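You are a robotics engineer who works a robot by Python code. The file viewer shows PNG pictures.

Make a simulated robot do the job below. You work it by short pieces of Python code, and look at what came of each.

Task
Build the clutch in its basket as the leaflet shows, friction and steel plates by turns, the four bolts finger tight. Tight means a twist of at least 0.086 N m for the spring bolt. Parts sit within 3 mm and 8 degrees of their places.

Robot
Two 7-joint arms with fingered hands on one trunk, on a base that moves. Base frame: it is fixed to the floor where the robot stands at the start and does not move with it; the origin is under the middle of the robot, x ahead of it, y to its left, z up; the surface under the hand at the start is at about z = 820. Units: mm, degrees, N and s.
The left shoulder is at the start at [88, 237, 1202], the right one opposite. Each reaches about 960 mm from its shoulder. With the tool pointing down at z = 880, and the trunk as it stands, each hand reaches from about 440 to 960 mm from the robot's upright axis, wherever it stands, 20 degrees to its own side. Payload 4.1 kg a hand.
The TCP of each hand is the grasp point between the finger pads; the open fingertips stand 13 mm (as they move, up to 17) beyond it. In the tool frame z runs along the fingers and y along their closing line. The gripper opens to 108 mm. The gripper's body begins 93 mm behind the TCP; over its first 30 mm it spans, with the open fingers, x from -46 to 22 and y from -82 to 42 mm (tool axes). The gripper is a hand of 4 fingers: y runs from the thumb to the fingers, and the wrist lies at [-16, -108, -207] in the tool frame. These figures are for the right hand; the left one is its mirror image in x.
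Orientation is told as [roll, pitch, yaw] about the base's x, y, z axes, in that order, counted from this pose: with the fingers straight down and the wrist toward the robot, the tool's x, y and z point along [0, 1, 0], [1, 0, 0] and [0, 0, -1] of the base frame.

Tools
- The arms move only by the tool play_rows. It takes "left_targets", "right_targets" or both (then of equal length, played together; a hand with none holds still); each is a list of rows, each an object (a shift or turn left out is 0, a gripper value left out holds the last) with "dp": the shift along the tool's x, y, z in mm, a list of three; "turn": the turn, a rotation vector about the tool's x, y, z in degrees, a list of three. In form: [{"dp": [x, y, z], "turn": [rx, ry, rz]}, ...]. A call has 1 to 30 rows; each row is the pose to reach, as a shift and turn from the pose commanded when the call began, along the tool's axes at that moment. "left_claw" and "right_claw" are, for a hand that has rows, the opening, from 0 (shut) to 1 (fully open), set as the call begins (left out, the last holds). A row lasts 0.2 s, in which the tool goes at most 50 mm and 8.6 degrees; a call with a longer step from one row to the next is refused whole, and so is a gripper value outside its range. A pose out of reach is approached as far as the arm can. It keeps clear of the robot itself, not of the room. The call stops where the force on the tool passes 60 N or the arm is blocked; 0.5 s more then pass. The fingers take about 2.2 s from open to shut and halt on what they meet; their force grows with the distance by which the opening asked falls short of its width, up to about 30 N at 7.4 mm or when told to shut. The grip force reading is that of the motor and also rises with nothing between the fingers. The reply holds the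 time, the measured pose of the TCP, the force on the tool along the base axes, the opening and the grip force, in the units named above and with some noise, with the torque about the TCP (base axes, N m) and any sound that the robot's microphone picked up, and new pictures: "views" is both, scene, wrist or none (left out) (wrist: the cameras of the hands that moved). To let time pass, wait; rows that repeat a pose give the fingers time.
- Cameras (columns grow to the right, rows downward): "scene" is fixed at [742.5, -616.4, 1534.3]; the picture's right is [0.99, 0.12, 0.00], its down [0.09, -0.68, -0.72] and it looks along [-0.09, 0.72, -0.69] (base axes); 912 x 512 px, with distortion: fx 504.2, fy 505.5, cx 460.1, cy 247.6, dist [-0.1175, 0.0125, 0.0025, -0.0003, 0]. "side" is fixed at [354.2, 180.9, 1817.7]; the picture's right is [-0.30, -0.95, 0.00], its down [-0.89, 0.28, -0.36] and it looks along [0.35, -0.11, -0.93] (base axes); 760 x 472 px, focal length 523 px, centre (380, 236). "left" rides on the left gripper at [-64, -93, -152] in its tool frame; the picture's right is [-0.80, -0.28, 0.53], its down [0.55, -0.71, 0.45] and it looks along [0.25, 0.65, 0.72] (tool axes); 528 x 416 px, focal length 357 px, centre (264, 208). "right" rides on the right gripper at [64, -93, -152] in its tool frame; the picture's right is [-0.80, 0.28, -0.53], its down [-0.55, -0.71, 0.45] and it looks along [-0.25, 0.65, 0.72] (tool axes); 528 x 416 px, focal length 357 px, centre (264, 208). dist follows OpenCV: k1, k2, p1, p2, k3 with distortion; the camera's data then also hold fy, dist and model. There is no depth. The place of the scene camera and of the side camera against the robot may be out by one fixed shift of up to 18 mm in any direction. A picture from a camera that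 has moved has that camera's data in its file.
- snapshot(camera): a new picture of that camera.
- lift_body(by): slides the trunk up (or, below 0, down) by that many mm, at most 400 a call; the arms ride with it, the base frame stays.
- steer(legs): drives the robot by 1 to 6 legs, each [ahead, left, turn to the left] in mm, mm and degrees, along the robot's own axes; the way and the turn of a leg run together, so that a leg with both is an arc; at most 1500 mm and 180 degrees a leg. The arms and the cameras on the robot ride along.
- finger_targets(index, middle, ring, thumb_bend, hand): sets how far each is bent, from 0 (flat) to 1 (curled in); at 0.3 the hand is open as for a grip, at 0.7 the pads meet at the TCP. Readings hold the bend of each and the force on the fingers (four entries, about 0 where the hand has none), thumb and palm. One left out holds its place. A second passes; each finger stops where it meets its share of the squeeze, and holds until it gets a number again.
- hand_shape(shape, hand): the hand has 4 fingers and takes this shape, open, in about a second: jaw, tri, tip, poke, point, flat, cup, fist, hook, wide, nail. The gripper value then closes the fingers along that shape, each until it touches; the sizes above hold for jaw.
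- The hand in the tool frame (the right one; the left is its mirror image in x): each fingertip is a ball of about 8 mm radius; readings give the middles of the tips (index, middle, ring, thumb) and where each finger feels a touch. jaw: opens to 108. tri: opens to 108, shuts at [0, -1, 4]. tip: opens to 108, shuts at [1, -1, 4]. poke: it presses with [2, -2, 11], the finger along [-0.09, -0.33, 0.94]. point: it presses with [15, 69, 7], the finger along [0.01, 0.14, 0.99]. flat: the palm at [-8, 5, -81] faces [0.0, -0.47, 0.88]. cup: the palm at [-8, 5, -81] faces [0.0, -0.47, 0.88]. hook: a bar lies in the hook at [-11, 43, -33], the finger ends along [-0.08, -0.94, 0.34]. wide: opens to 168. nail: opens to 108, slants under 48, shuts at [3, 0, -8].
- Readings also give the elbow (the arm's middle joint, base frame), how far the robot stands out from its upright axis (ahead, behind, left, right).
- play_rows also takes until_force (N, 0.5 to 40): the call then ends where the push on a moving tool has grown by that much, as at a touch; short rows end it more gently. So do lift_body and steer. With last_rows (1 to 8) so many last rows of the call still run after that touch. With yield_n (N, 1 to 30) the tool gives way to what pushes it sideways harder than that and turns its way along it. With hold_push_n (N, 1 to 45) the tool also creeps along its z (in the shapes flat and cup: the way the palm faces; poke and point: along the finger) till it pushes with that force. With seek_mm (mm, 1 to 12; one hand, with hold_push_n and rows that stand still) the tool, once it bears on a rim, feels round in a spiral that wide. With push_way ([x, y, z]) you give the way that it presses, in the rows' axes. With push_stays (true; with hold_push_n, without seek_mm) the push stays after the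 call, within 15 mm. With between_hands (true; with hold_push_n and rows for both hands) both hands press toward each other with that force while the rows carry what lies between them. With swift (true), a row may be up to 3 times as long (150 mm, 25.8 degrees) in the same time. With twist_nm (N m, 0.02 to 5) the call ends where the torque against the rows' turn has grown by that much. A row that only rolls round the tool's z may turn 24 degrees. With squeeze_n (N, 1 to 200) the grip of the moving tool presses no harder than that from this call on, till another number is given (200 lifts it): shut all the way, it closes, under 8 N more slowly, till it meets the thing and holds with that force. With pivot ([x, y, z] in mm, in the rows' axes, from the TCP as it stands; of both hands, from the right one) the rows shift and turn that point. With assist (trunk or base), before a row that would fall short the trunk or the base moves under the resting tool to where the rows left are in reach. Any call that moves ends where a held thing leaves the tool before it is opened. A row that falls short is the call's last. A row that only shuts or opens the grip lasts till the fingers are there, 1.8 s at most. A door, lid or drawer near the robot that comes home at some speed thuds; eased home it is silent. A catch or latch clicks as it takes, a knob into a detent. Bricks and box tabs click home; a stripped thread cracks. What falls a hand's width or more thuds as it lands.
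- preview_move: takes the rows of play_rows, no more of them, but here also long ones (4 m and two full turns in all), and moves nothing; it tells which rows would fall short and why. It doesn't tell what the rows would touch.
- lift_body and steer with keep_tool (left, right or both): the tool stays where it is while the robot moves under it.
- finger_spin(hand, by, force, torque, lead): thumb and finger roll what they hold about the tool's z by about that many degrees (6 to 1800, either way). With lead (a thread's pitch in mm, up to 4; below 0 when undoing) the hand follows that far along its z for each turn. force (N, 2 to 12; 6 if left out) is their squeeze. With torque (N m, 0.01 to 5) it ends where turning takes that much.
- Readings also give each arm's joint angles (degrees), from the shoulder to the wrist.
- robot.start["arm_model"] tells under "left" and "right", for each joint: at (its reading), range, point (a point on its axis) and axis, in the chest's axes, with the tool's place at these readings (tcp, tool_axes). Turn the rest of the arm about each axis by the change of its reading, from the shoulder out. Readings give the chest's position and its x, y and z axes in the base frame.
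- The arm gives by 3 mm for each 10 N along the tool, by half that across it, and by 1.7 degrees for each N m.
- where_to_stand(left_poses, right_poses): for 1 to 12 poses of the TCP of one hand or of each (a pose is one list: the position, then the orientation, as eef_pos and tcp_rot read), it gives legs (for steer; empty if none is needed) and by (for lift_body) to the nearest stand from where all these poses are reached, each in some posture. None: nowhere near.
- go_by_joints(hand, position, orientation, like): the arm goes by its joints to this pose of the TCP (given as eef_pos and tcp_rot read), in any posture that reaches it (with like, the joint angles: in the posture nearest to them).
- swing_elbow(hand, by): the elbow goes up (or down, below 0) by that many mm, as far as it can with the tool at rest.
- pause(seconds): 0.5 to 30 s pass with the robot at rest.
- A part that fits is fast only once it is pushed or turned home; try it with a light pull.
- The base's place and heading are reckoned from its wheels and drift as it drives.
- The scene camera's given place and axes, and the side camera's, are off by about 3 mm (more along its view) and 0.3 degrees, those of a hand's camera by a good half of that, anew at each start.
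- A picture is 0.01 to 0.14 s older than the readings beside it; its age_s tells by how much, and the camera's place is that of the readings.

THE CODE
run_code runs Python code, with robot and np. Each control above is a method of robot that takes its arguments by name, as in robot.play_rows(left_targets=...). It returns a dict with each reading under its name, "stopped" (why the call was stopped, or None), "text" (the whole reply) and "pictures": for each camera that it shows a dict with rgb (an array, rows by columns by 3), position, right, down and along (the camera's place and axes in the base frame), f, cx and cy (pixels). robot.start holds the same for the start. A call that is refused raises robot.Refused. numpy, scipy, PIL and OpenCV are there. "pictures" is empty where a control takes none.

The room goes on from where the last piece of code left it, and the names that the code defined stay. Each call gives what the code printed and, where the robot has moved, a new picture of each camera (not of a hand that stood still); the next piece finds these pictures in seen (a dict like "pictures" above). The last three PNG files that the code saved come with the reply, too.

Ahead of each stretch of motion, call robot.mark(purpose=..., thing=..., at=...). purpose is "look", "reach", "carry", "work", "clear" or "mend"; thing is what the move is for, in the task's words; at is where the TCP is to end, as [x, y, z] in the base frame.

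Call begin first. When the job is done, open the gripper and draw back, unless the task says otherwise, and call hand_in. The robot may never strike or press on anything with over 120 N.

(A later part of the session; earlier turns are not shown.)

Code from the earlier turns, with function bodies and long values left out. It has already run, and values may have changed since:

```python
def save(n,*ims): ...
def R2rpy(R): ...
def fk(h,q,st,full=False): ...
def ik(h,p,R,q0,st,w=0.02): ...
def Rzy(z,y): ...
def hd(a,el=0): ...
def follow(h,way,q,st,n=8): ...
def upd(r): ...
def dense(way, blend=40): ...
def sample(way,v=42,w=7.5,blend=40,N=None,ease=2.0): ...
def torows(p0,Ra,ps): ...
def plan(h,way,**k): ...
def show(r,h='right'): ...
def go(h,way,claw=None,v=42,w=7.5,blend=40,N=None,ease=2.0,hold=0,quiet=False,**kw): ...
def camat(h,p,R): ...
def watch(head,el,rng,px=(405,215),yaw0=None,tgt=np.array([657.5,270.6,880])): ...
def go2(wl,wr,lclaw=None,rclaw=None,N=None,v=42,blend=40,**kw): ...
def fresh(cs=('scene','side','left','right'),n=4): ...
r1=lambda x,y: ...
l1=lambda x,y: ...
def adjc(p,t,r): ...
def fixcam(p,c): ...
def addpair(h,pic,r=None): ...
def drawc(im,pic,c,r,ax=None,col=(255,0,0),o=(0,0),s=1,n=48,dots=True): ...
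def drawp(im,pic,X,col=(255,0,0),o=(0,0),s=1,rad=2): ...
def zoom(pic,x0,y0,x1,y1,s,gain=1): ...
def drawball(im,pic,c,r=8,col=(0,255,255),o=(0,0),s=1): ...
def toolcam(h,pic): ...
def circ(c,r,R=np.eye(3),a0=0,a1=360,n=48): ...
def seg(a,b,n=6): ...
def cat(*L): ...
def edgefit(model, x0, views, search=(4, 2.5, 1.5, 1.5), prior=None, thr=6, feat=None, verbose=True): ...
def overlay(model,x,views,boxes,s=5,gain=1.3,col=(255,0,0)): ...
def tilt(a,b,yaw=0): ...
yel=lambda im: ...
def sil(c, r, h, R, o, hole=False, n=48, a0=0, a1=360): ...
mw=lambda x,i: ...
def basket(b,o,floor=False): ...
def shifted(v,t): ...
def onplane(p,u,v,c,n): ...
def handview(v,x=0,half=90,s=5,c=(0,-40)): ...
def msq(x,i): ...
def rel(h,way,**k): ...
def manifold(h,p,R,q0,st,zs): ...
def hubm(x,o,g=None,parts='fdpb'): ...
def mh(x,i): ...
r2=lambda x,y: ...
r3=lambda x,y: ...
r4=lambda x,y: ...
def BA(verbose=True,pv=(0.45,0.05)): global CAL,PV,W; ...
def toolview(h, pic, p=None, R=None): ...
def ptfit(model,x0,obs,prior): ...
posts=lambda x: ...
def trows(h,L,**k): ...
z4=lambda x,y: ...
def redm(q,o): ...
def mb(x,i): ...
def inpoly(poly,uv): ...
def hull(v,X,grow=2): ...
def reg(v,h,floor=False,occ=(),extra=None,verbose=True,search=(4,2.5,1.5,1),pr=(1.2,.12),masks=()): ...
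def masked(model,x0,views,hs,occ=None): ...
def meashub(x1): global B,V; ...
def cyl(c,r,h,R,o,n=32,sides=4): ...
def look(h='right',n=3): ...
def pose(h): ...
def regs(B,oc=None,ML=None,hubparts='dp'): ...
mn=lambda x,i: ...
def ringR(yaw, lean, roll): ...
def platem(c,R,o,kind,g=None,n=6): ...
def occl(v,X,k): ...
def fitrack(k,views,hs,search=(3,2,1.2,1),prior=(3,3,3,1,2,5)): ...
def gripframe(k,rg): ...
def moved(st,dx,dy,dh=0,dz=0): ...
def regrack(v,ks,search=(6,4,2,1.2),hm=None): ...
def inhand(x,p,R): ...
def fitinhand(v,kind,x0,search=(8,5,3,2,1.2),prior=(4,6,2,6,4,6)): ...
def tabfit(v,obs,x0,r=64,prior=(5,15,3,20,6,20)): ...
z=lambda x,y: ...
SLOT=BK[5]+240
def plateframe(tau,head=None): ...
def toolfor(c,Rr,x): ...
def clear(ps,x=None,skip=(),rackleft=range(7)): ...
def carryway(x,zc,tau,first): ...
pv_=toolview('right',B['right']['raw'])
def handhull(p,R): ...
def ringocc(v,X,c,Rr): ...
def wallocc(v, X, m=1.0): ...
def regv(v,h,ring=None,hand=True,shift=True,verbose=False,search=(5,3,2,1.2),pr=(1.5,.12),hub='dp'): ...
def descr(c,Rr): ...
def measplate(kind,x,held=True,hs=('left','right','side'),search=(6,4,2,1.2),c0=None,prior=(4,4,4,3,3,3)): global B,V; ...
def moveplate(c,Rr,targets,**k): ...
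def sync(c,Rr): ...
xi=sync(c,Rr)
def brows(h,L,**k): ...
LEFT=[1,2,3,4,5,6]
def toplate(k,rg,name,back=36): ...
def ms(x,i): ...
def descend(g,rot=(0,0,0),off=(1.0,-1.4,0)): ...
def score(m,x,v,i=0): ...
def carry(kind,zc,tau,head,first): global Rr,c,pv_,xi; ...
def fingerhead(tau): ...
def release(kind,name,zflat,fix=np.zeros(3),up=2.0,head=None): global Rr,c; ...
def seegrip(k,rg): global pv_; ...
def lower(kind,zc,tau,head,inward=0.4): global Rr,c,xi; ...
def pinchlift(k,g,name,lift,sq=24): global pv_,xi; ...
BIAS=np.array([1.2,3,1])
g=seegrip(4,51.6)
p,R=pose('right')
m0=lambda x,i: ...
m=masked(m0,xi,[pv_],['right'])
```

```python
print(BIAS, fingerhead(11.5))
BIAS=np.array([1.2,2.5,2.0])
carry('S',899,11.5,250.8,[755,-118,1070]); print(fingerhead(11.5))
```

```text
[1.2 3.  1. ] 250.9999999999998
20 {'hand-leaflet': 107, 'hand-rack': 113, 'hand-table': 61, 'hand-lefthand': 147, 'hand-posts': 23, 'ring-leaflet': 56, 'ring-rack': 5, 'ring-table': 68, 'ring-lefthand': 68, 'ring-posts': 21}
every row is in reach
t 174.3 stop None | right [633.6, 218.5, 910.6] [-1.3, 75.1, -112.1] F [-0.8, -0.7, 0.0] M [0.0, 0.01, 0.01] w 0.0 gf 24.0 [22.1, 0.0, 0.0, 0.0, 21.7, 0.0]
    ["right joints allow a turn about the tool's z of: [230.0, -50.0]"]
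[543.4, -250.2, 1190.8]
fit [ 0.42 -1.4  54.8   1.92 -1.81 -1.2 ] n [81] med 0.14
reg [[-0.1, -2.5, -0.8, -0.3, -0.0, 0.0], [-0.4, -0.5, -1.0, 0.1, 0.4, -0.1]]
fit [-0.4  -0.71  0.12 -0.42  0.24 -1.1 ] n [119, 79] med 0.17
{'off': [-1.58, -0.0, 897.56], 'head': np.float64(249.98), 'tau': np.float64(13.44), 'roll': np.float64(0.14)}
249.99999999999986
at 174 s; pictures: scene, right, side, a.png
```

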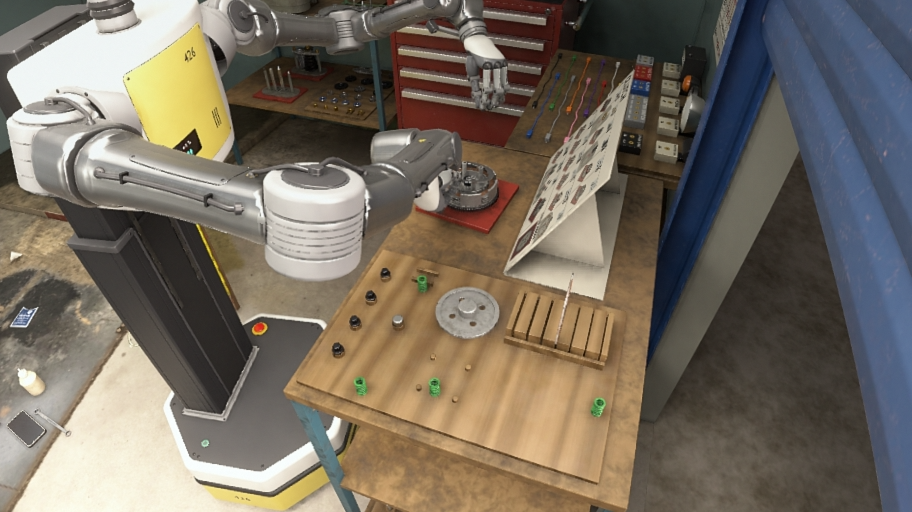

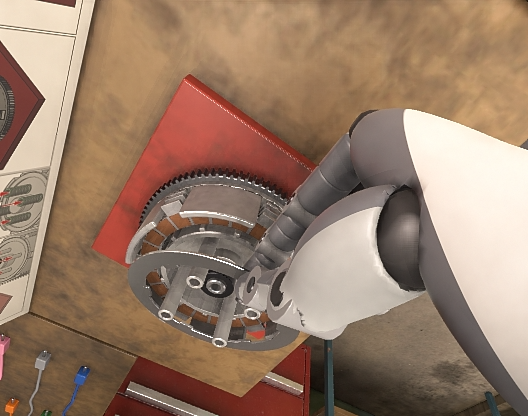

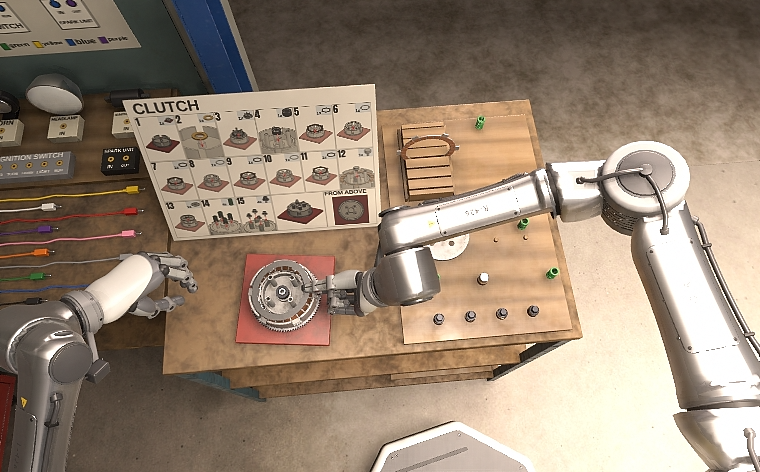

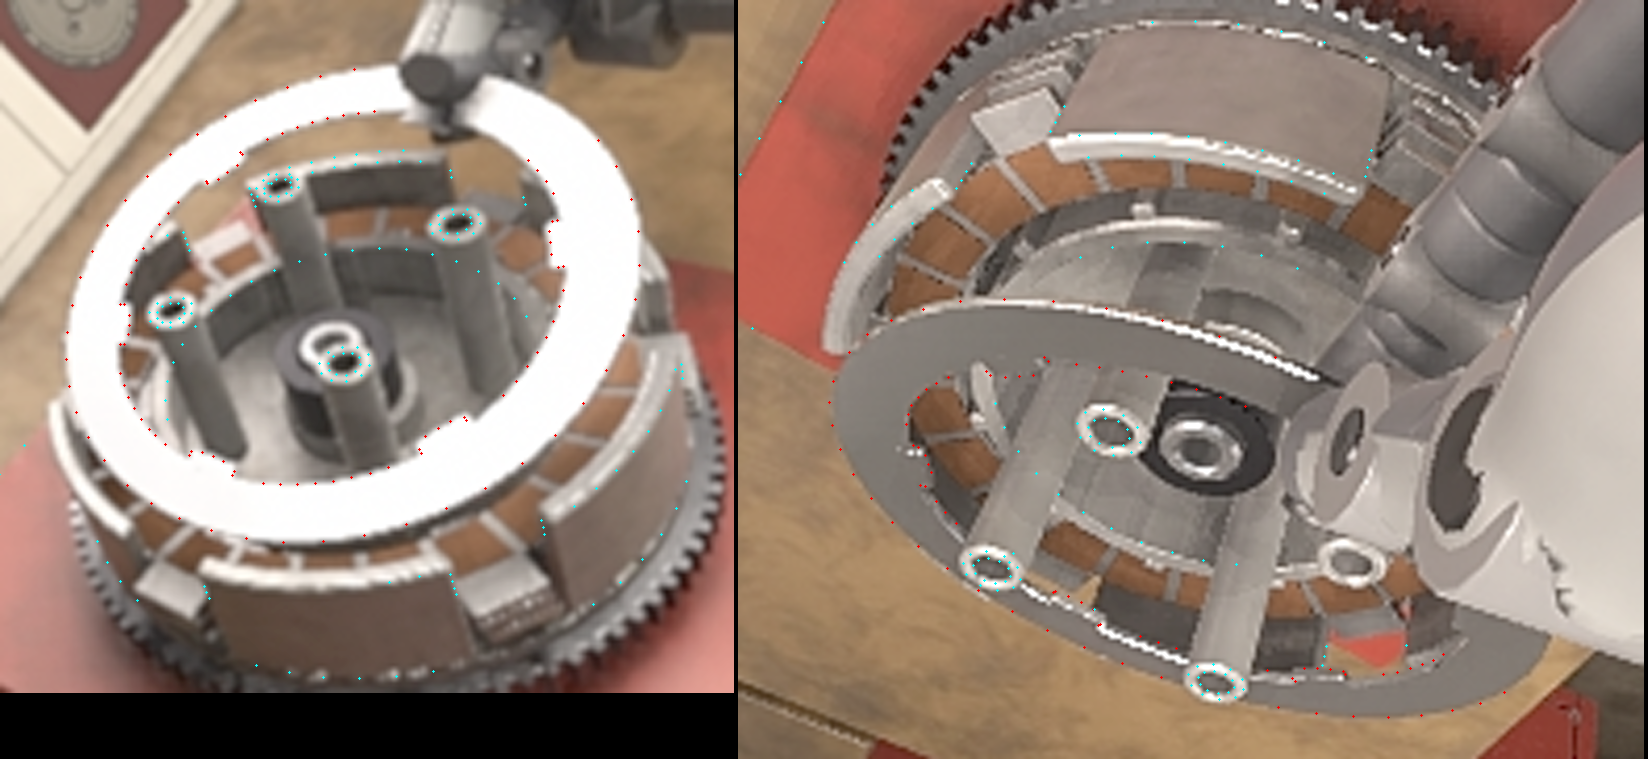

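```python
lower('S',881.8,11.5,250.5,inward=0.5)
```

```text
t 175.8 stop None | right [637.2, 219.2, 893.1] [-2.1, 76.8, -112.5] F [0.1, 0.4, -1.2] M [-0.02, -0.02, -0.03] w 0.0 gf 23.7 [22.4, 0.1, 0.1, 0.0, 22.1, 0.1]
    ["right joints allow a turn about the tool's z of: [230.0, -50.0]"]
reg [[-1.6, -3.9, -0.5, -0.1, -0.1, 0.4], [0.5, -0.5, -0.6, 0.2, 0.3, -0.1]]
fit [ 0.84  0.1   0.48  0.43 -0.31  0.72] n [102, 71] med 0.19
{'off': [1.71, 1.28, 881.48], 'head': np.float64(251.1), 'tau': np.float64(11.2), 'roll': np.float64(0.45)}
at 176 s; pictures: scene, right, side, a.png
```

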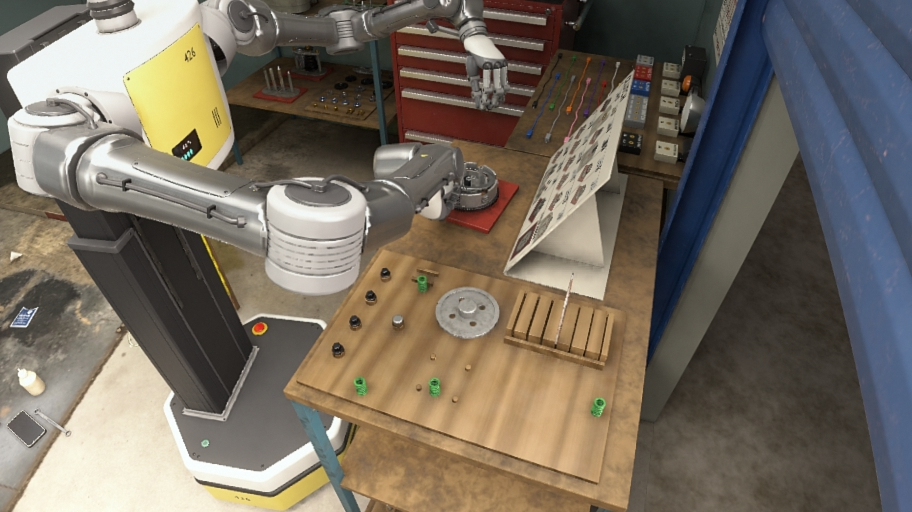

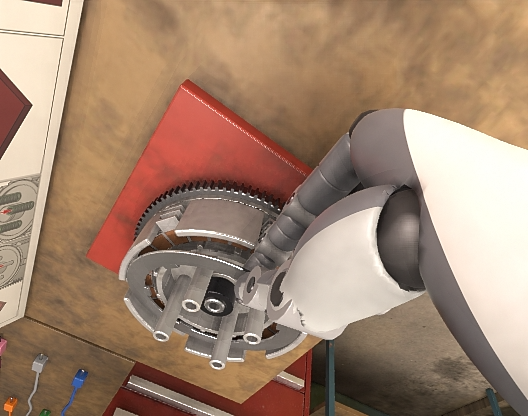

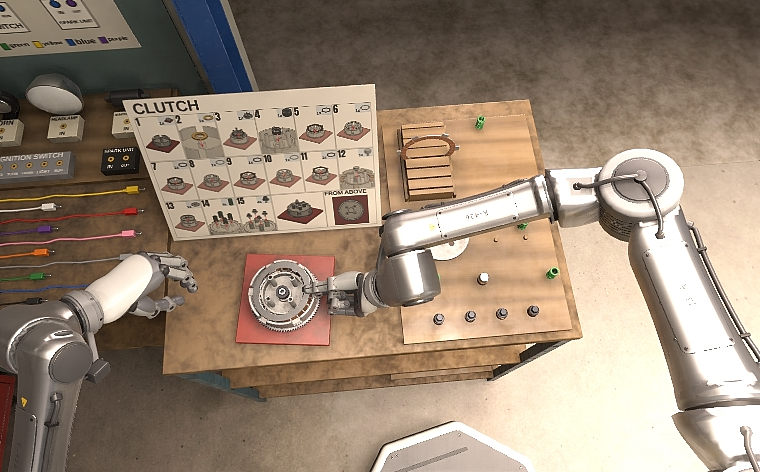

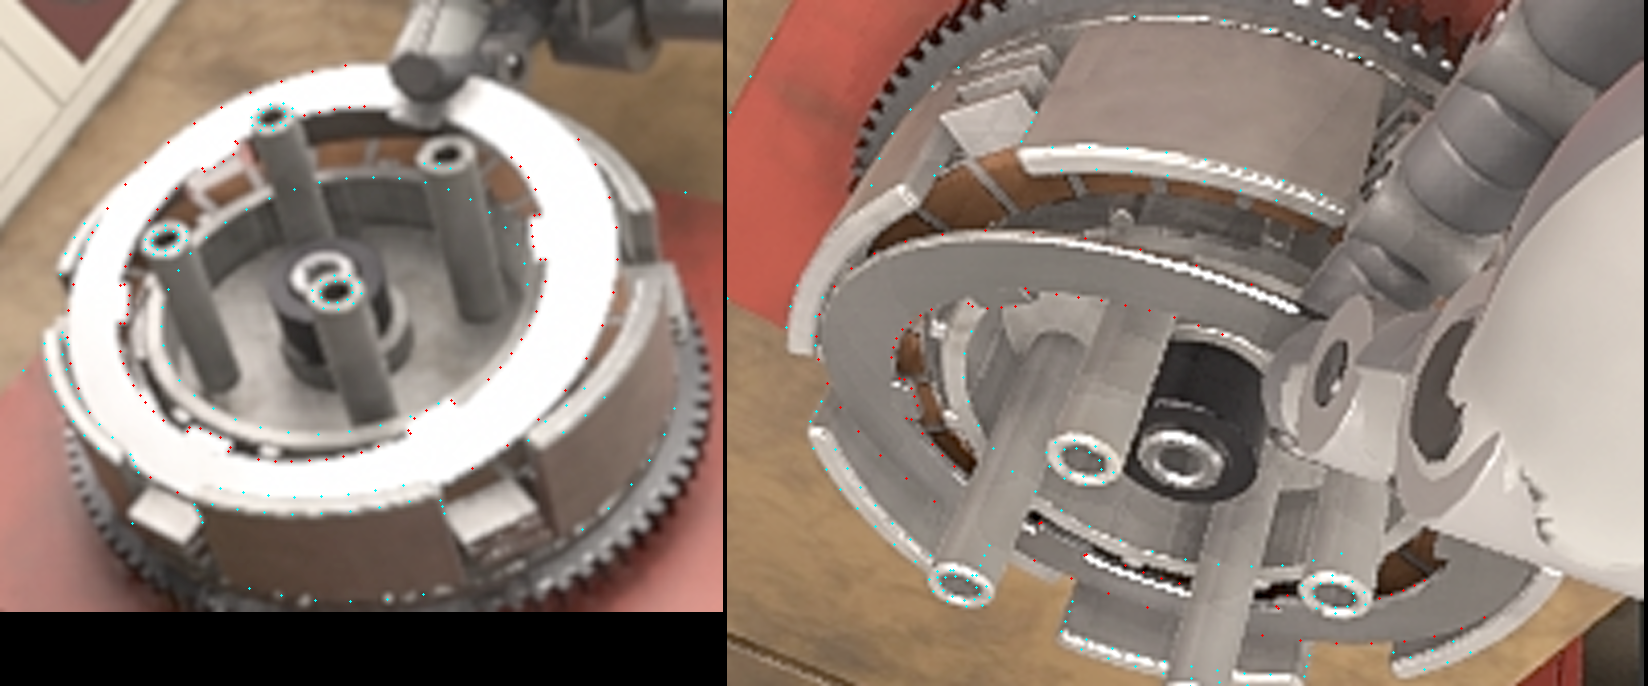

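```python
release('S','steel plate 3',869.8,fix=[-1.3,-0.6,0],up=1.8,head=250.8)
```

```text
t 177.9 stop None | right [627.3, 192.8, 894.4] [-2.0, 77.0, -112.4] F [0.4, 0.3, -0.6] M [0.0, 0.0, 0.01] w 4.6 gf 0.0 [0.1, 0.0, 0.0, 0.0, 0.1, 0.0]
    ["right joints allow a turn about the tool's z of: [240.0, -40.0]"]
[[1.7, 9.8, 5.3], [-9.3, -3.6, -51.5], [-27.4, -8.1, -59.7], [1.0, -10.4, 3.2]]
reg [[-0.0, -2.1, 1.0, -0.1, 0.0, -0.1], [0.6, -1.9, -1.0, 0.2, 0.1, 0.3]]
fit [-0.69 -0.66 -0.17  0.09 -0.01  1.37] n [84, 55] med 0.16
{'off': [-0.69, -0.66, 869.63], 'head': np.float64(252.17), 'tau': np.float64(-0.09), 'roll': np.float64(-0.02)}
at 178 s; pictures: scene, right, side, a.png
```

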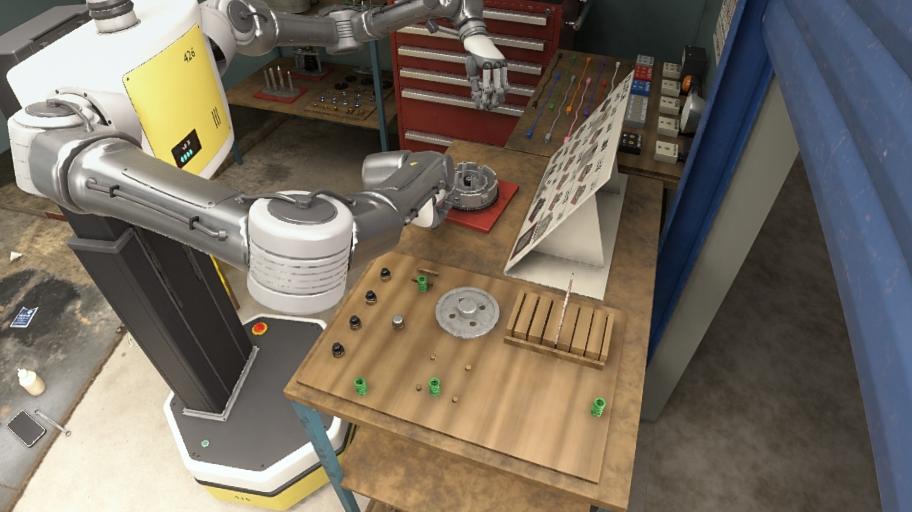

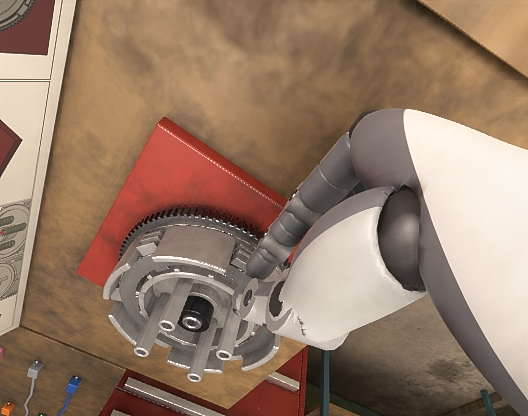

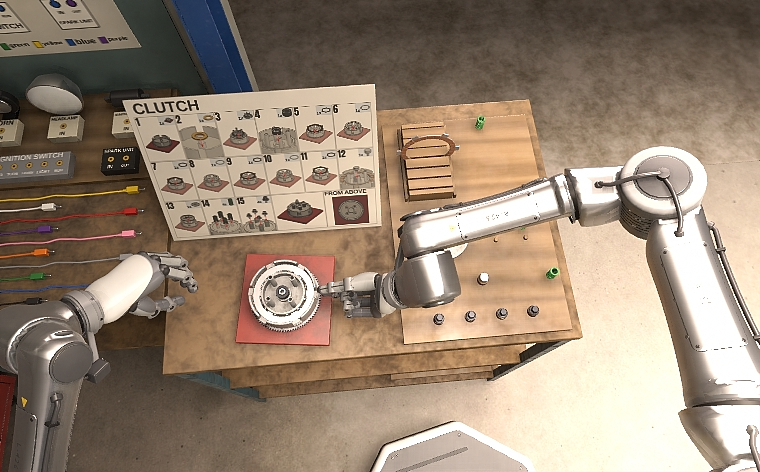

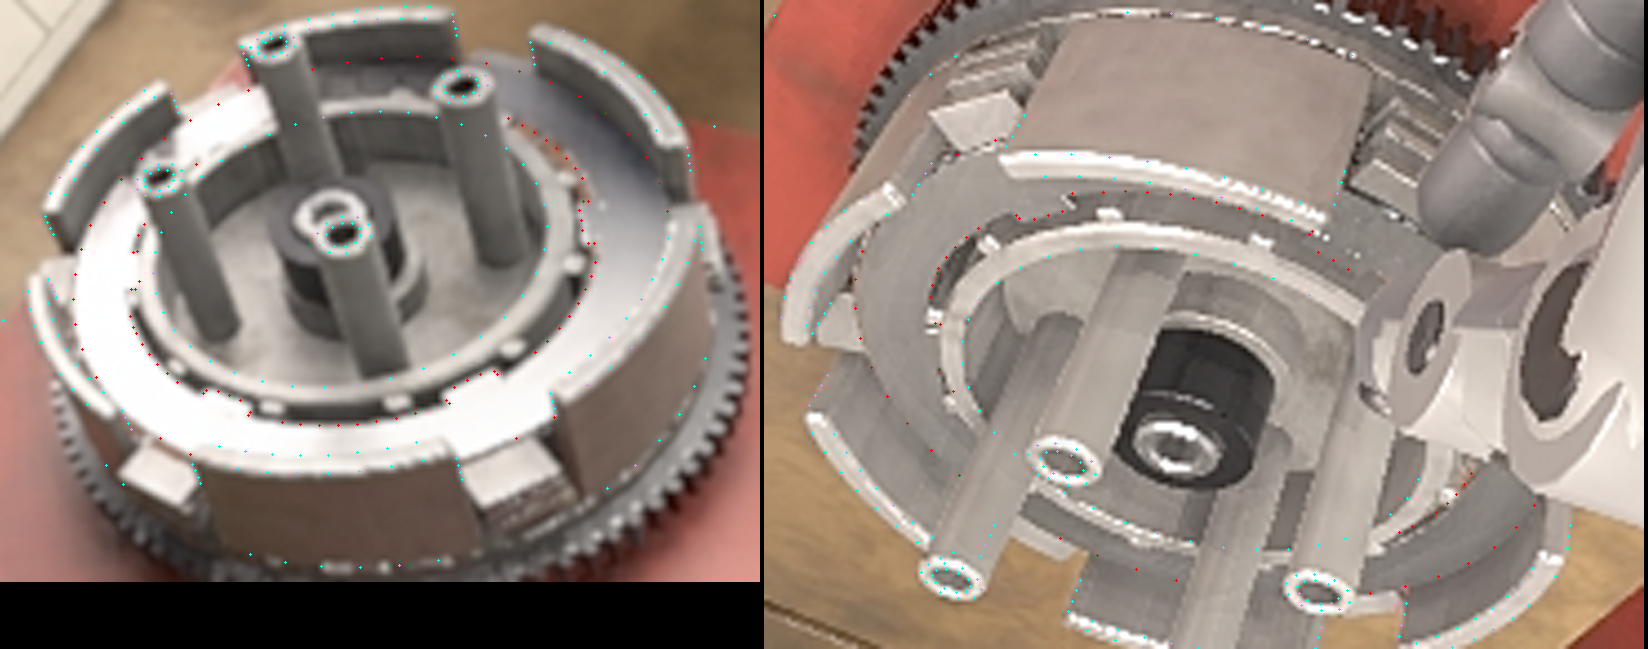

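```python
g=toplate(3,59.3,'friction plate 4')
```

```text
16 {'hand-leaflet': 88, 'hand-rack': 33, 'hand-table': 59, 'hand-lefthand': 184, 'hand-posts': 55}
every row is in reach
t 181.8 stop None | right [839.1, -133.2, 974.2] [29.8, -0.3, -12.9] F [-0.2, -0.4, 0.1] M [0.02, 0.07, 0.02] w 7.8 gf 0.0 [0.0, 0.0, 0.0, 0.0, 0.1, 0.1]
    ["right joints allow a turn about the tool's z of: [120.0, -10.0]"]
[[1.1, 11.5, 4.6], [-9.0, -3.9, -50.1], [-27.4, -8.1, -59.7], [0.0, -12.8, 3.0]] [88.8, 62.0, -99.9, 81.0, -95.2, 25.2, -109.5] [461.1, -411.3, 1279.9]
fit [ 0.88  2.19 -0.62  0.44 -0.08  0.25] n [76] med 0.24
grip point in tool [ 1.06451285 -0.12733841 38.75050296] rot [ 0.14374532 -0.22615227  0.12234225]
at 182 s; pictures: scene, right, side, a.png
```

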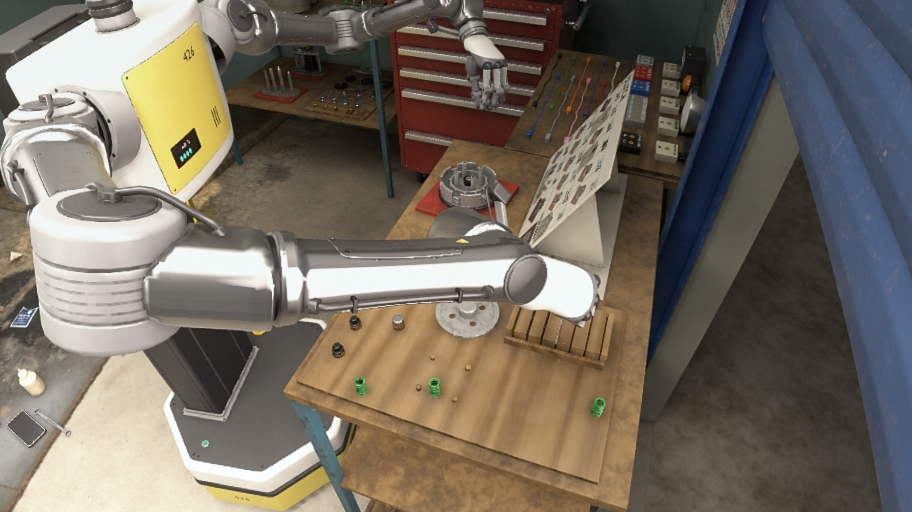

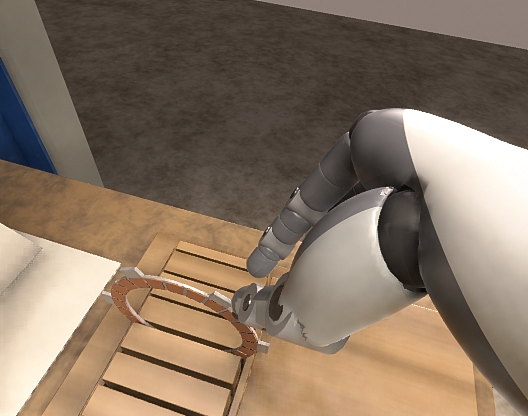

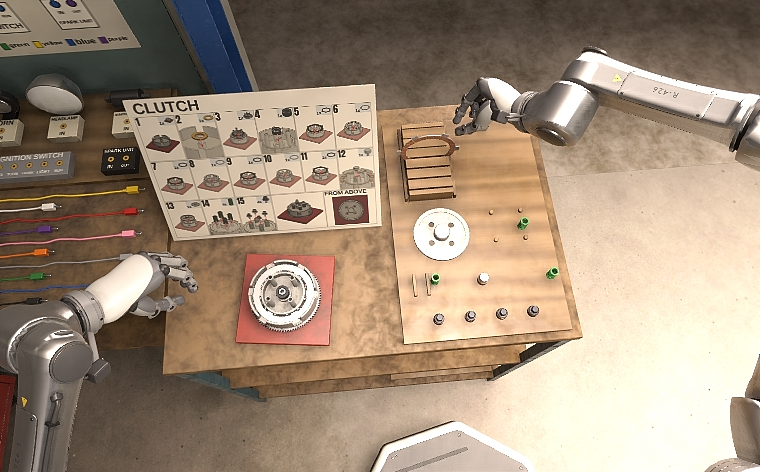

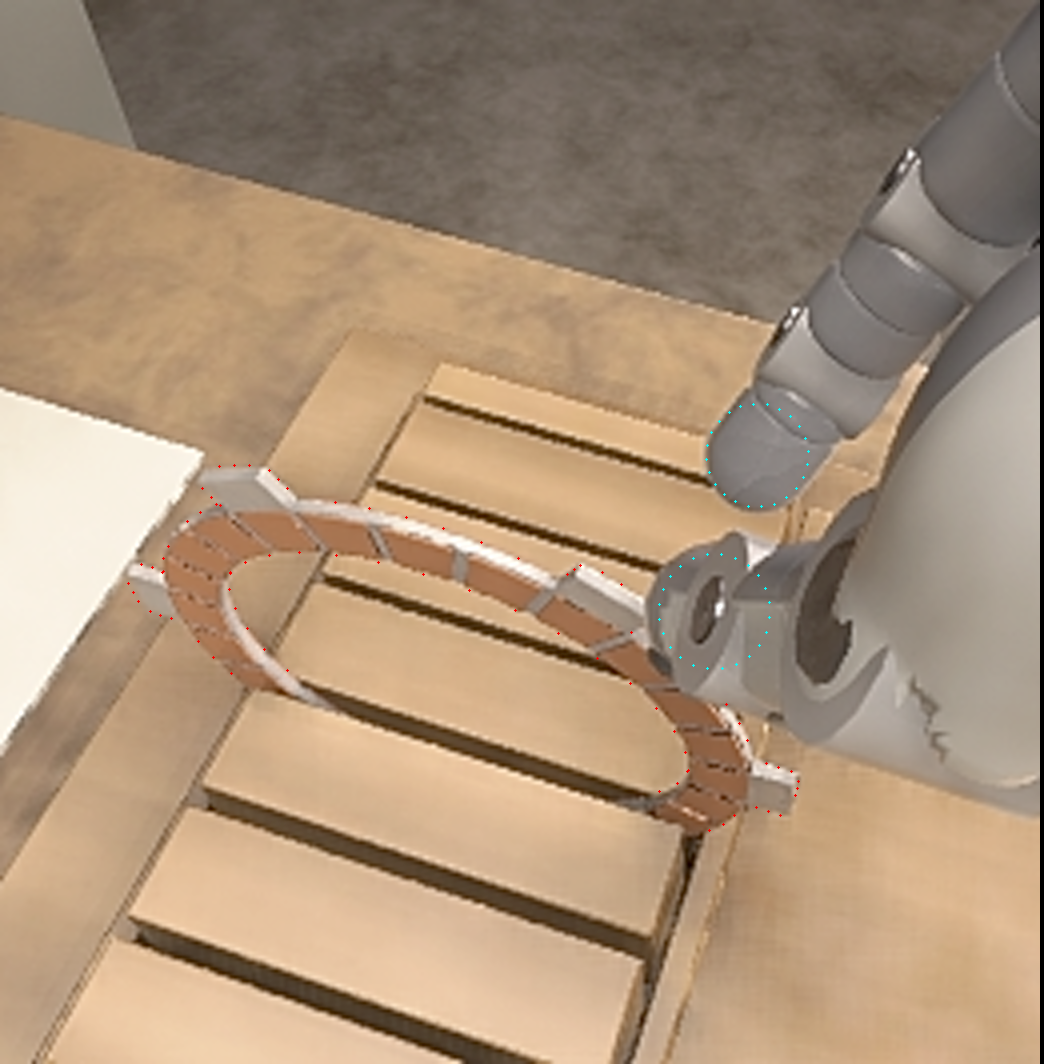

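```python
descend(g,off=(1,-0.6,1.0)); g=seegrip(3,59.3)
```

```text
t 183.3 stop None | right [842.1, -116.6, 940.9] [29.8, -0.3, -12.9] F [0.5, -0.1, 0.4] M [-0.01, -0.01, 0.0] w 7.8 gf 0.1 [0.0, 0.0, 0.1, 0.0, 0.1, 0.0]
    ["right joints allow a turn about the tool's z of: [120.0, -10.0]"]
fit [ 0.92  1.49 -1.08  0.39  0.01  0.12] n [56] med 0.25
grip point in tool [2.1145359  0.04135177 1.76257266] rot [ 0.17512355 -0.17640583  0.11008145]
at 183 s; pictures: scene, right, side, a.png
```

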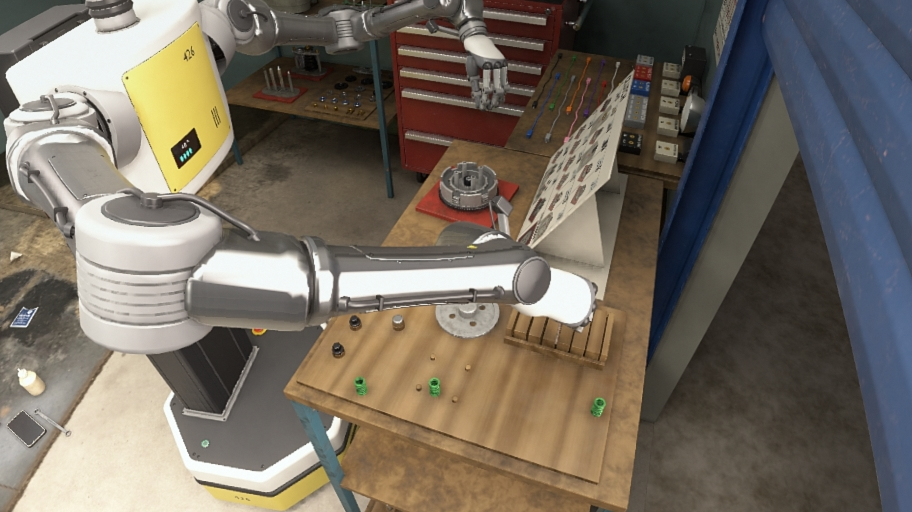

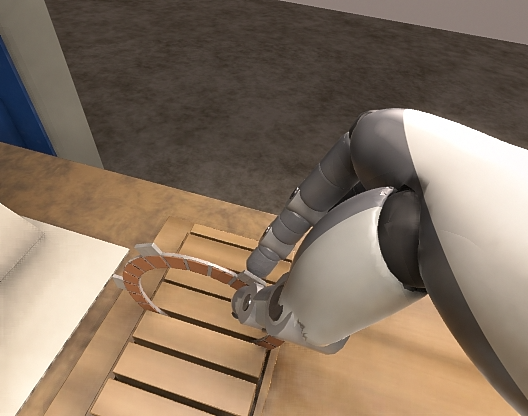

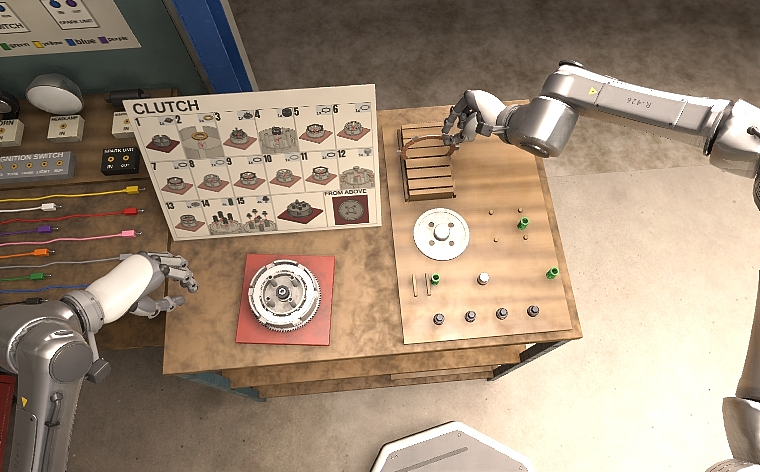

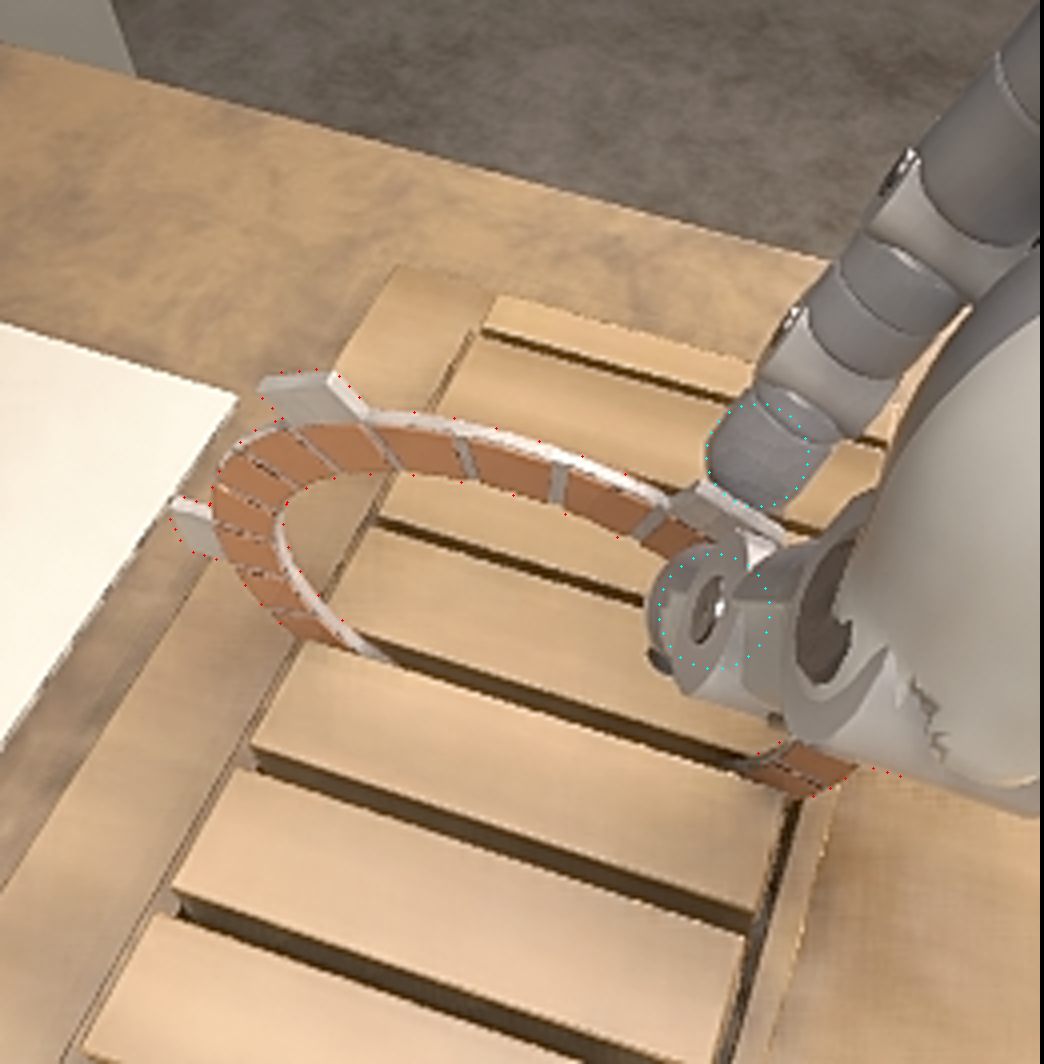

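```python
pinchlift(3,g,'friction plate 4',45)
p,R=pose('right'); m0=lambda x,i:platem(*inhand(x,p,R),pv_['position'],'F',n=8); m=masked(m0,xi,[pv_],['right'])
save('a.png',*overlay(m,xi,[pv_],[(70,150,330,416)],4))
```

```text
t 185.1 stop None | right [845.1, -114.0, 942.2] [29.8, -0.3, -13.0] F [0.5, 0.1, -0.4] M [-0.02, -0.09, 0.0] w 0.0 gf 23.8 [21.8, 0.0, 0.0, 0.1, 21.7, 0.0]
    ["right joints allow a turn about the tool's z of: [120.0, -10.0]"]
[[2.2, 4.7, 4.1], [-7.6, -3.4, -62.0], [-27.1, -6.3, -69.8], [0.8, -7.2, 3.2]]
t 186.6 stop None | right [843.8, -114.3, 987.0] [29.8, -0.3, -13.0] F [1.8, 0.5, 0.0] M [0.0, -0.01, -0.01] w 0.0 gf 23.8 [22.3, 0.0, 0.1, 0.0, 22.3, 0.0]
    ["right joints allow a turn about the tool's z of: [120.0, -10.0]"]
[[2.2, 4.7, 4.1], [-8.2, -3.0, -62.6], [-26.5, -3.9, -71.7], [0.9, -7.4, 2.1]]
in hand [-2.45 -6.78 62.14  6.43 -3.66 -0.87] 34.17336385906642
at 187 s; pictures: scene, right, side, a.png
```

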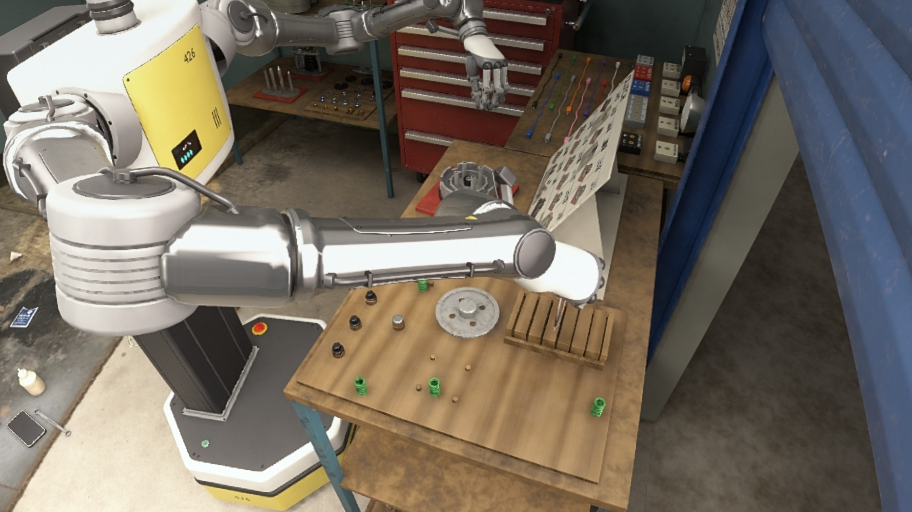

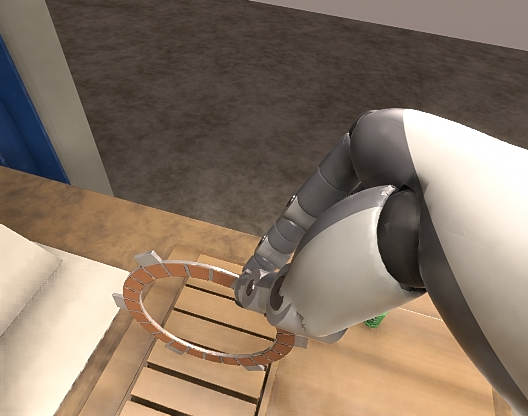

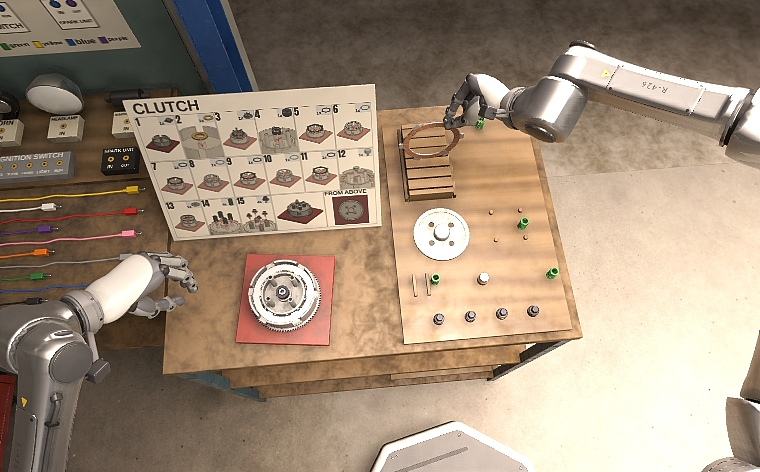

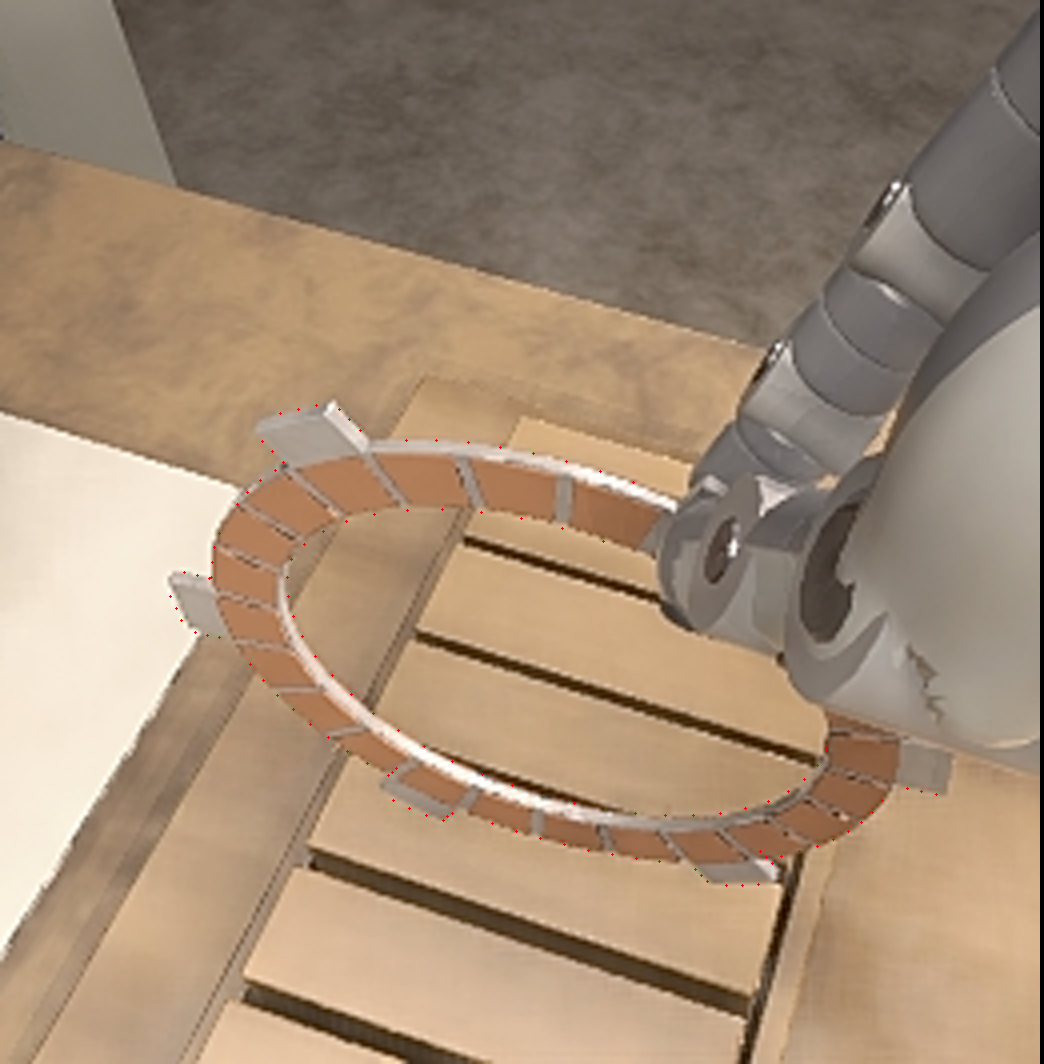

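```python
BIAS=np.array([1.2,2.6,1.5])
carry('F',894,7.5,SLOT,[748,-108,1004])
```

```text
20 {'hand-leaflet': 98, 'hand-rack': 1049, 'hand-table': 52, 'hand-lefthand': 157, 'hand-posts': 30, 'ring-leaflet': 43, 'ring-rack': 1108, 'ring-table': 13, 'ring-lefthand': 68, 'ring-posts': 21}
every row is in reach
t 191.5 stop None | right [631.6, 212.4, 902.9] [-1.5, 75.8, -114.5] F [0.0, -0.4, -0.2] M [-0.03, -0.02, 0.0] w 0.0 gf 23.9 [23.3, 0.1, 0.0, 0.1, 23.2, 0.1]
    ["right joints allow a turn about the tool's z of: [230.0, -50.0]"]
[541.7, -256.5, 1177.0]
fit [-0.14 -5.86 62.2   5.31 -2.35 -0.62] n [109] med 0.22
reg [[-1.6, -2.3, -2.7, -0.5, -0.3, 0.2], [-1.2, -1.8, -2.4, 0.4, 0.0, 0.0]]
fit [-0.99 -2.54  0.31  0.1  -0.26 -0.38] n [111, 102] med 0.31
{'off': [0.37, -0.56, 892.94], 'head': np.float64(248.93), 'tau': np.float64(8.63), 'roll': np.float64(-0.34)}
at 191 s; pictures: scene, right, side, a.png
```

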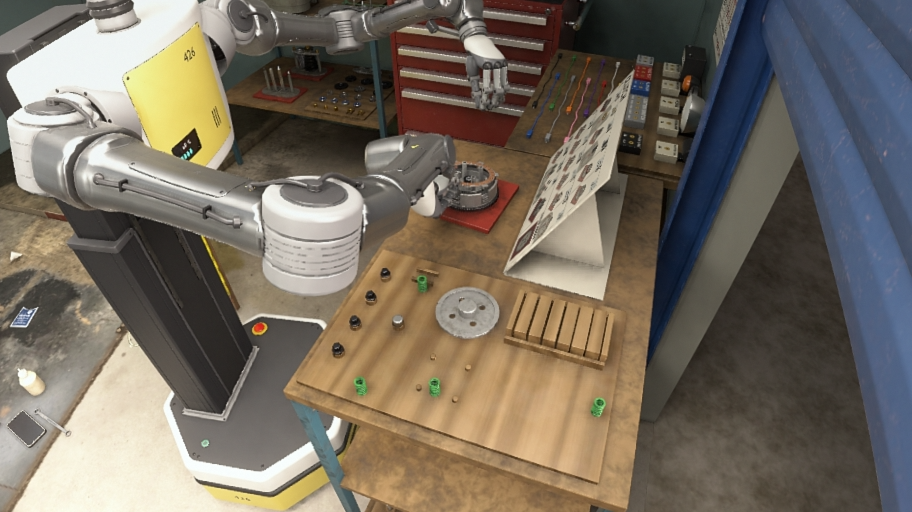

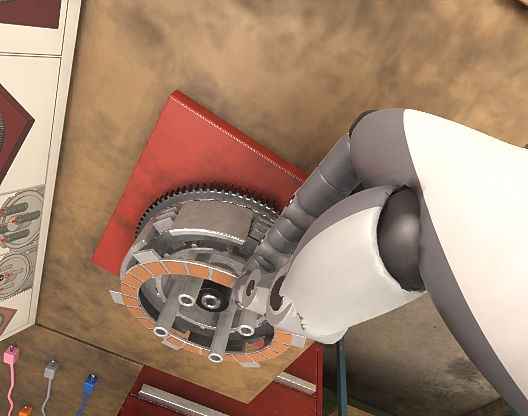

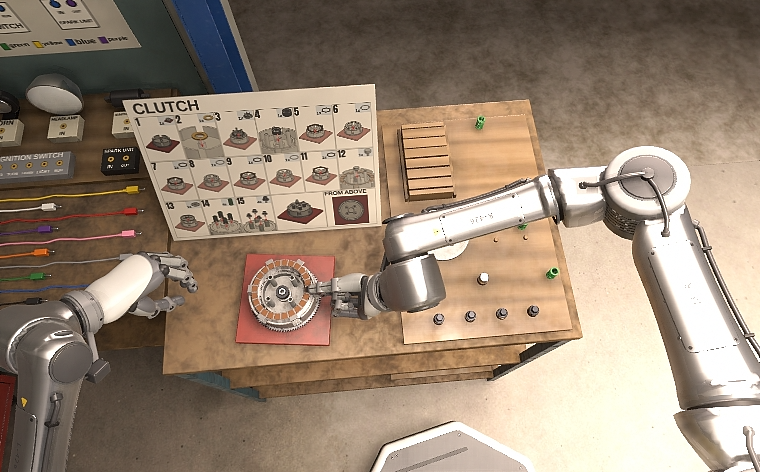

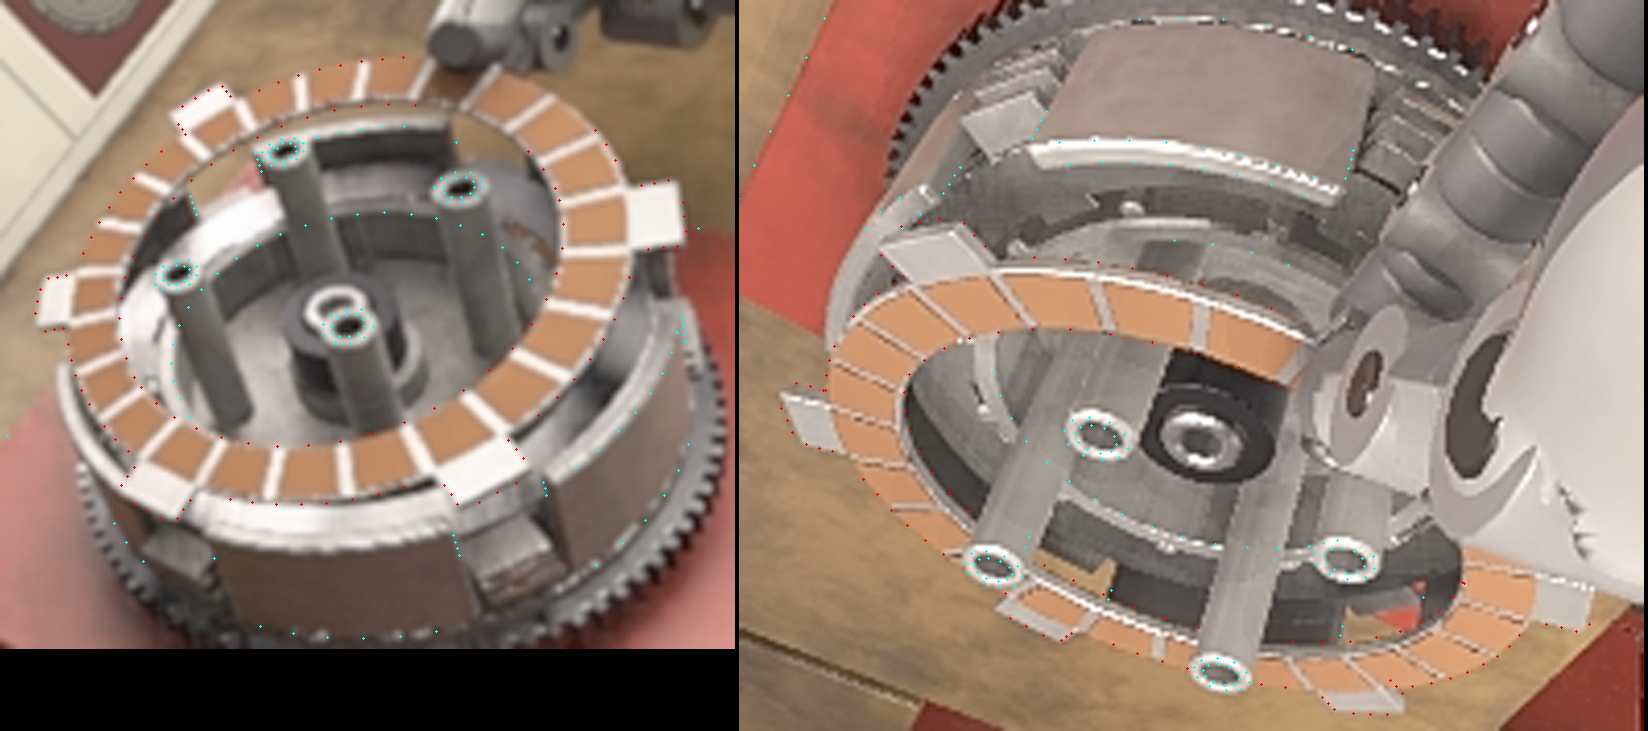

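```python
lower('F',879.8,7.5,SLOT,inward=0.2)
```

```text
t 193.0 stop None | right [632.9, 212.3, 889.3] [-0.5, 76.9, -112.2] F [-0.6, 0.4, -0.4] M [-0.02, -0.01, -0.02] w 0.0 gf 24.2 [23.4, 0.1, 0.0, 0.1, 23.1, 0.0]
    ["right joints allow a turn about the tool's z of: [230.0, -40.0]"]
reg [[-0.1, -2.8, 0.2, -0.0, -0.1, -0.1], [-1.4, -0.6, -1.3, 0.1, 0.4, -0.0]]
fit [-0.16  0.45  0.01 -0.44  0.11 -0.32] n [103, 94] med 0.36
{'off': [0.94, 0.05, 880.6], 'head': np.float64(249.89), 'tau': np.float64(8.07), 'roll': np.float64(0.25)}
at 193 s; pictures: scene, right, side, a.png
```

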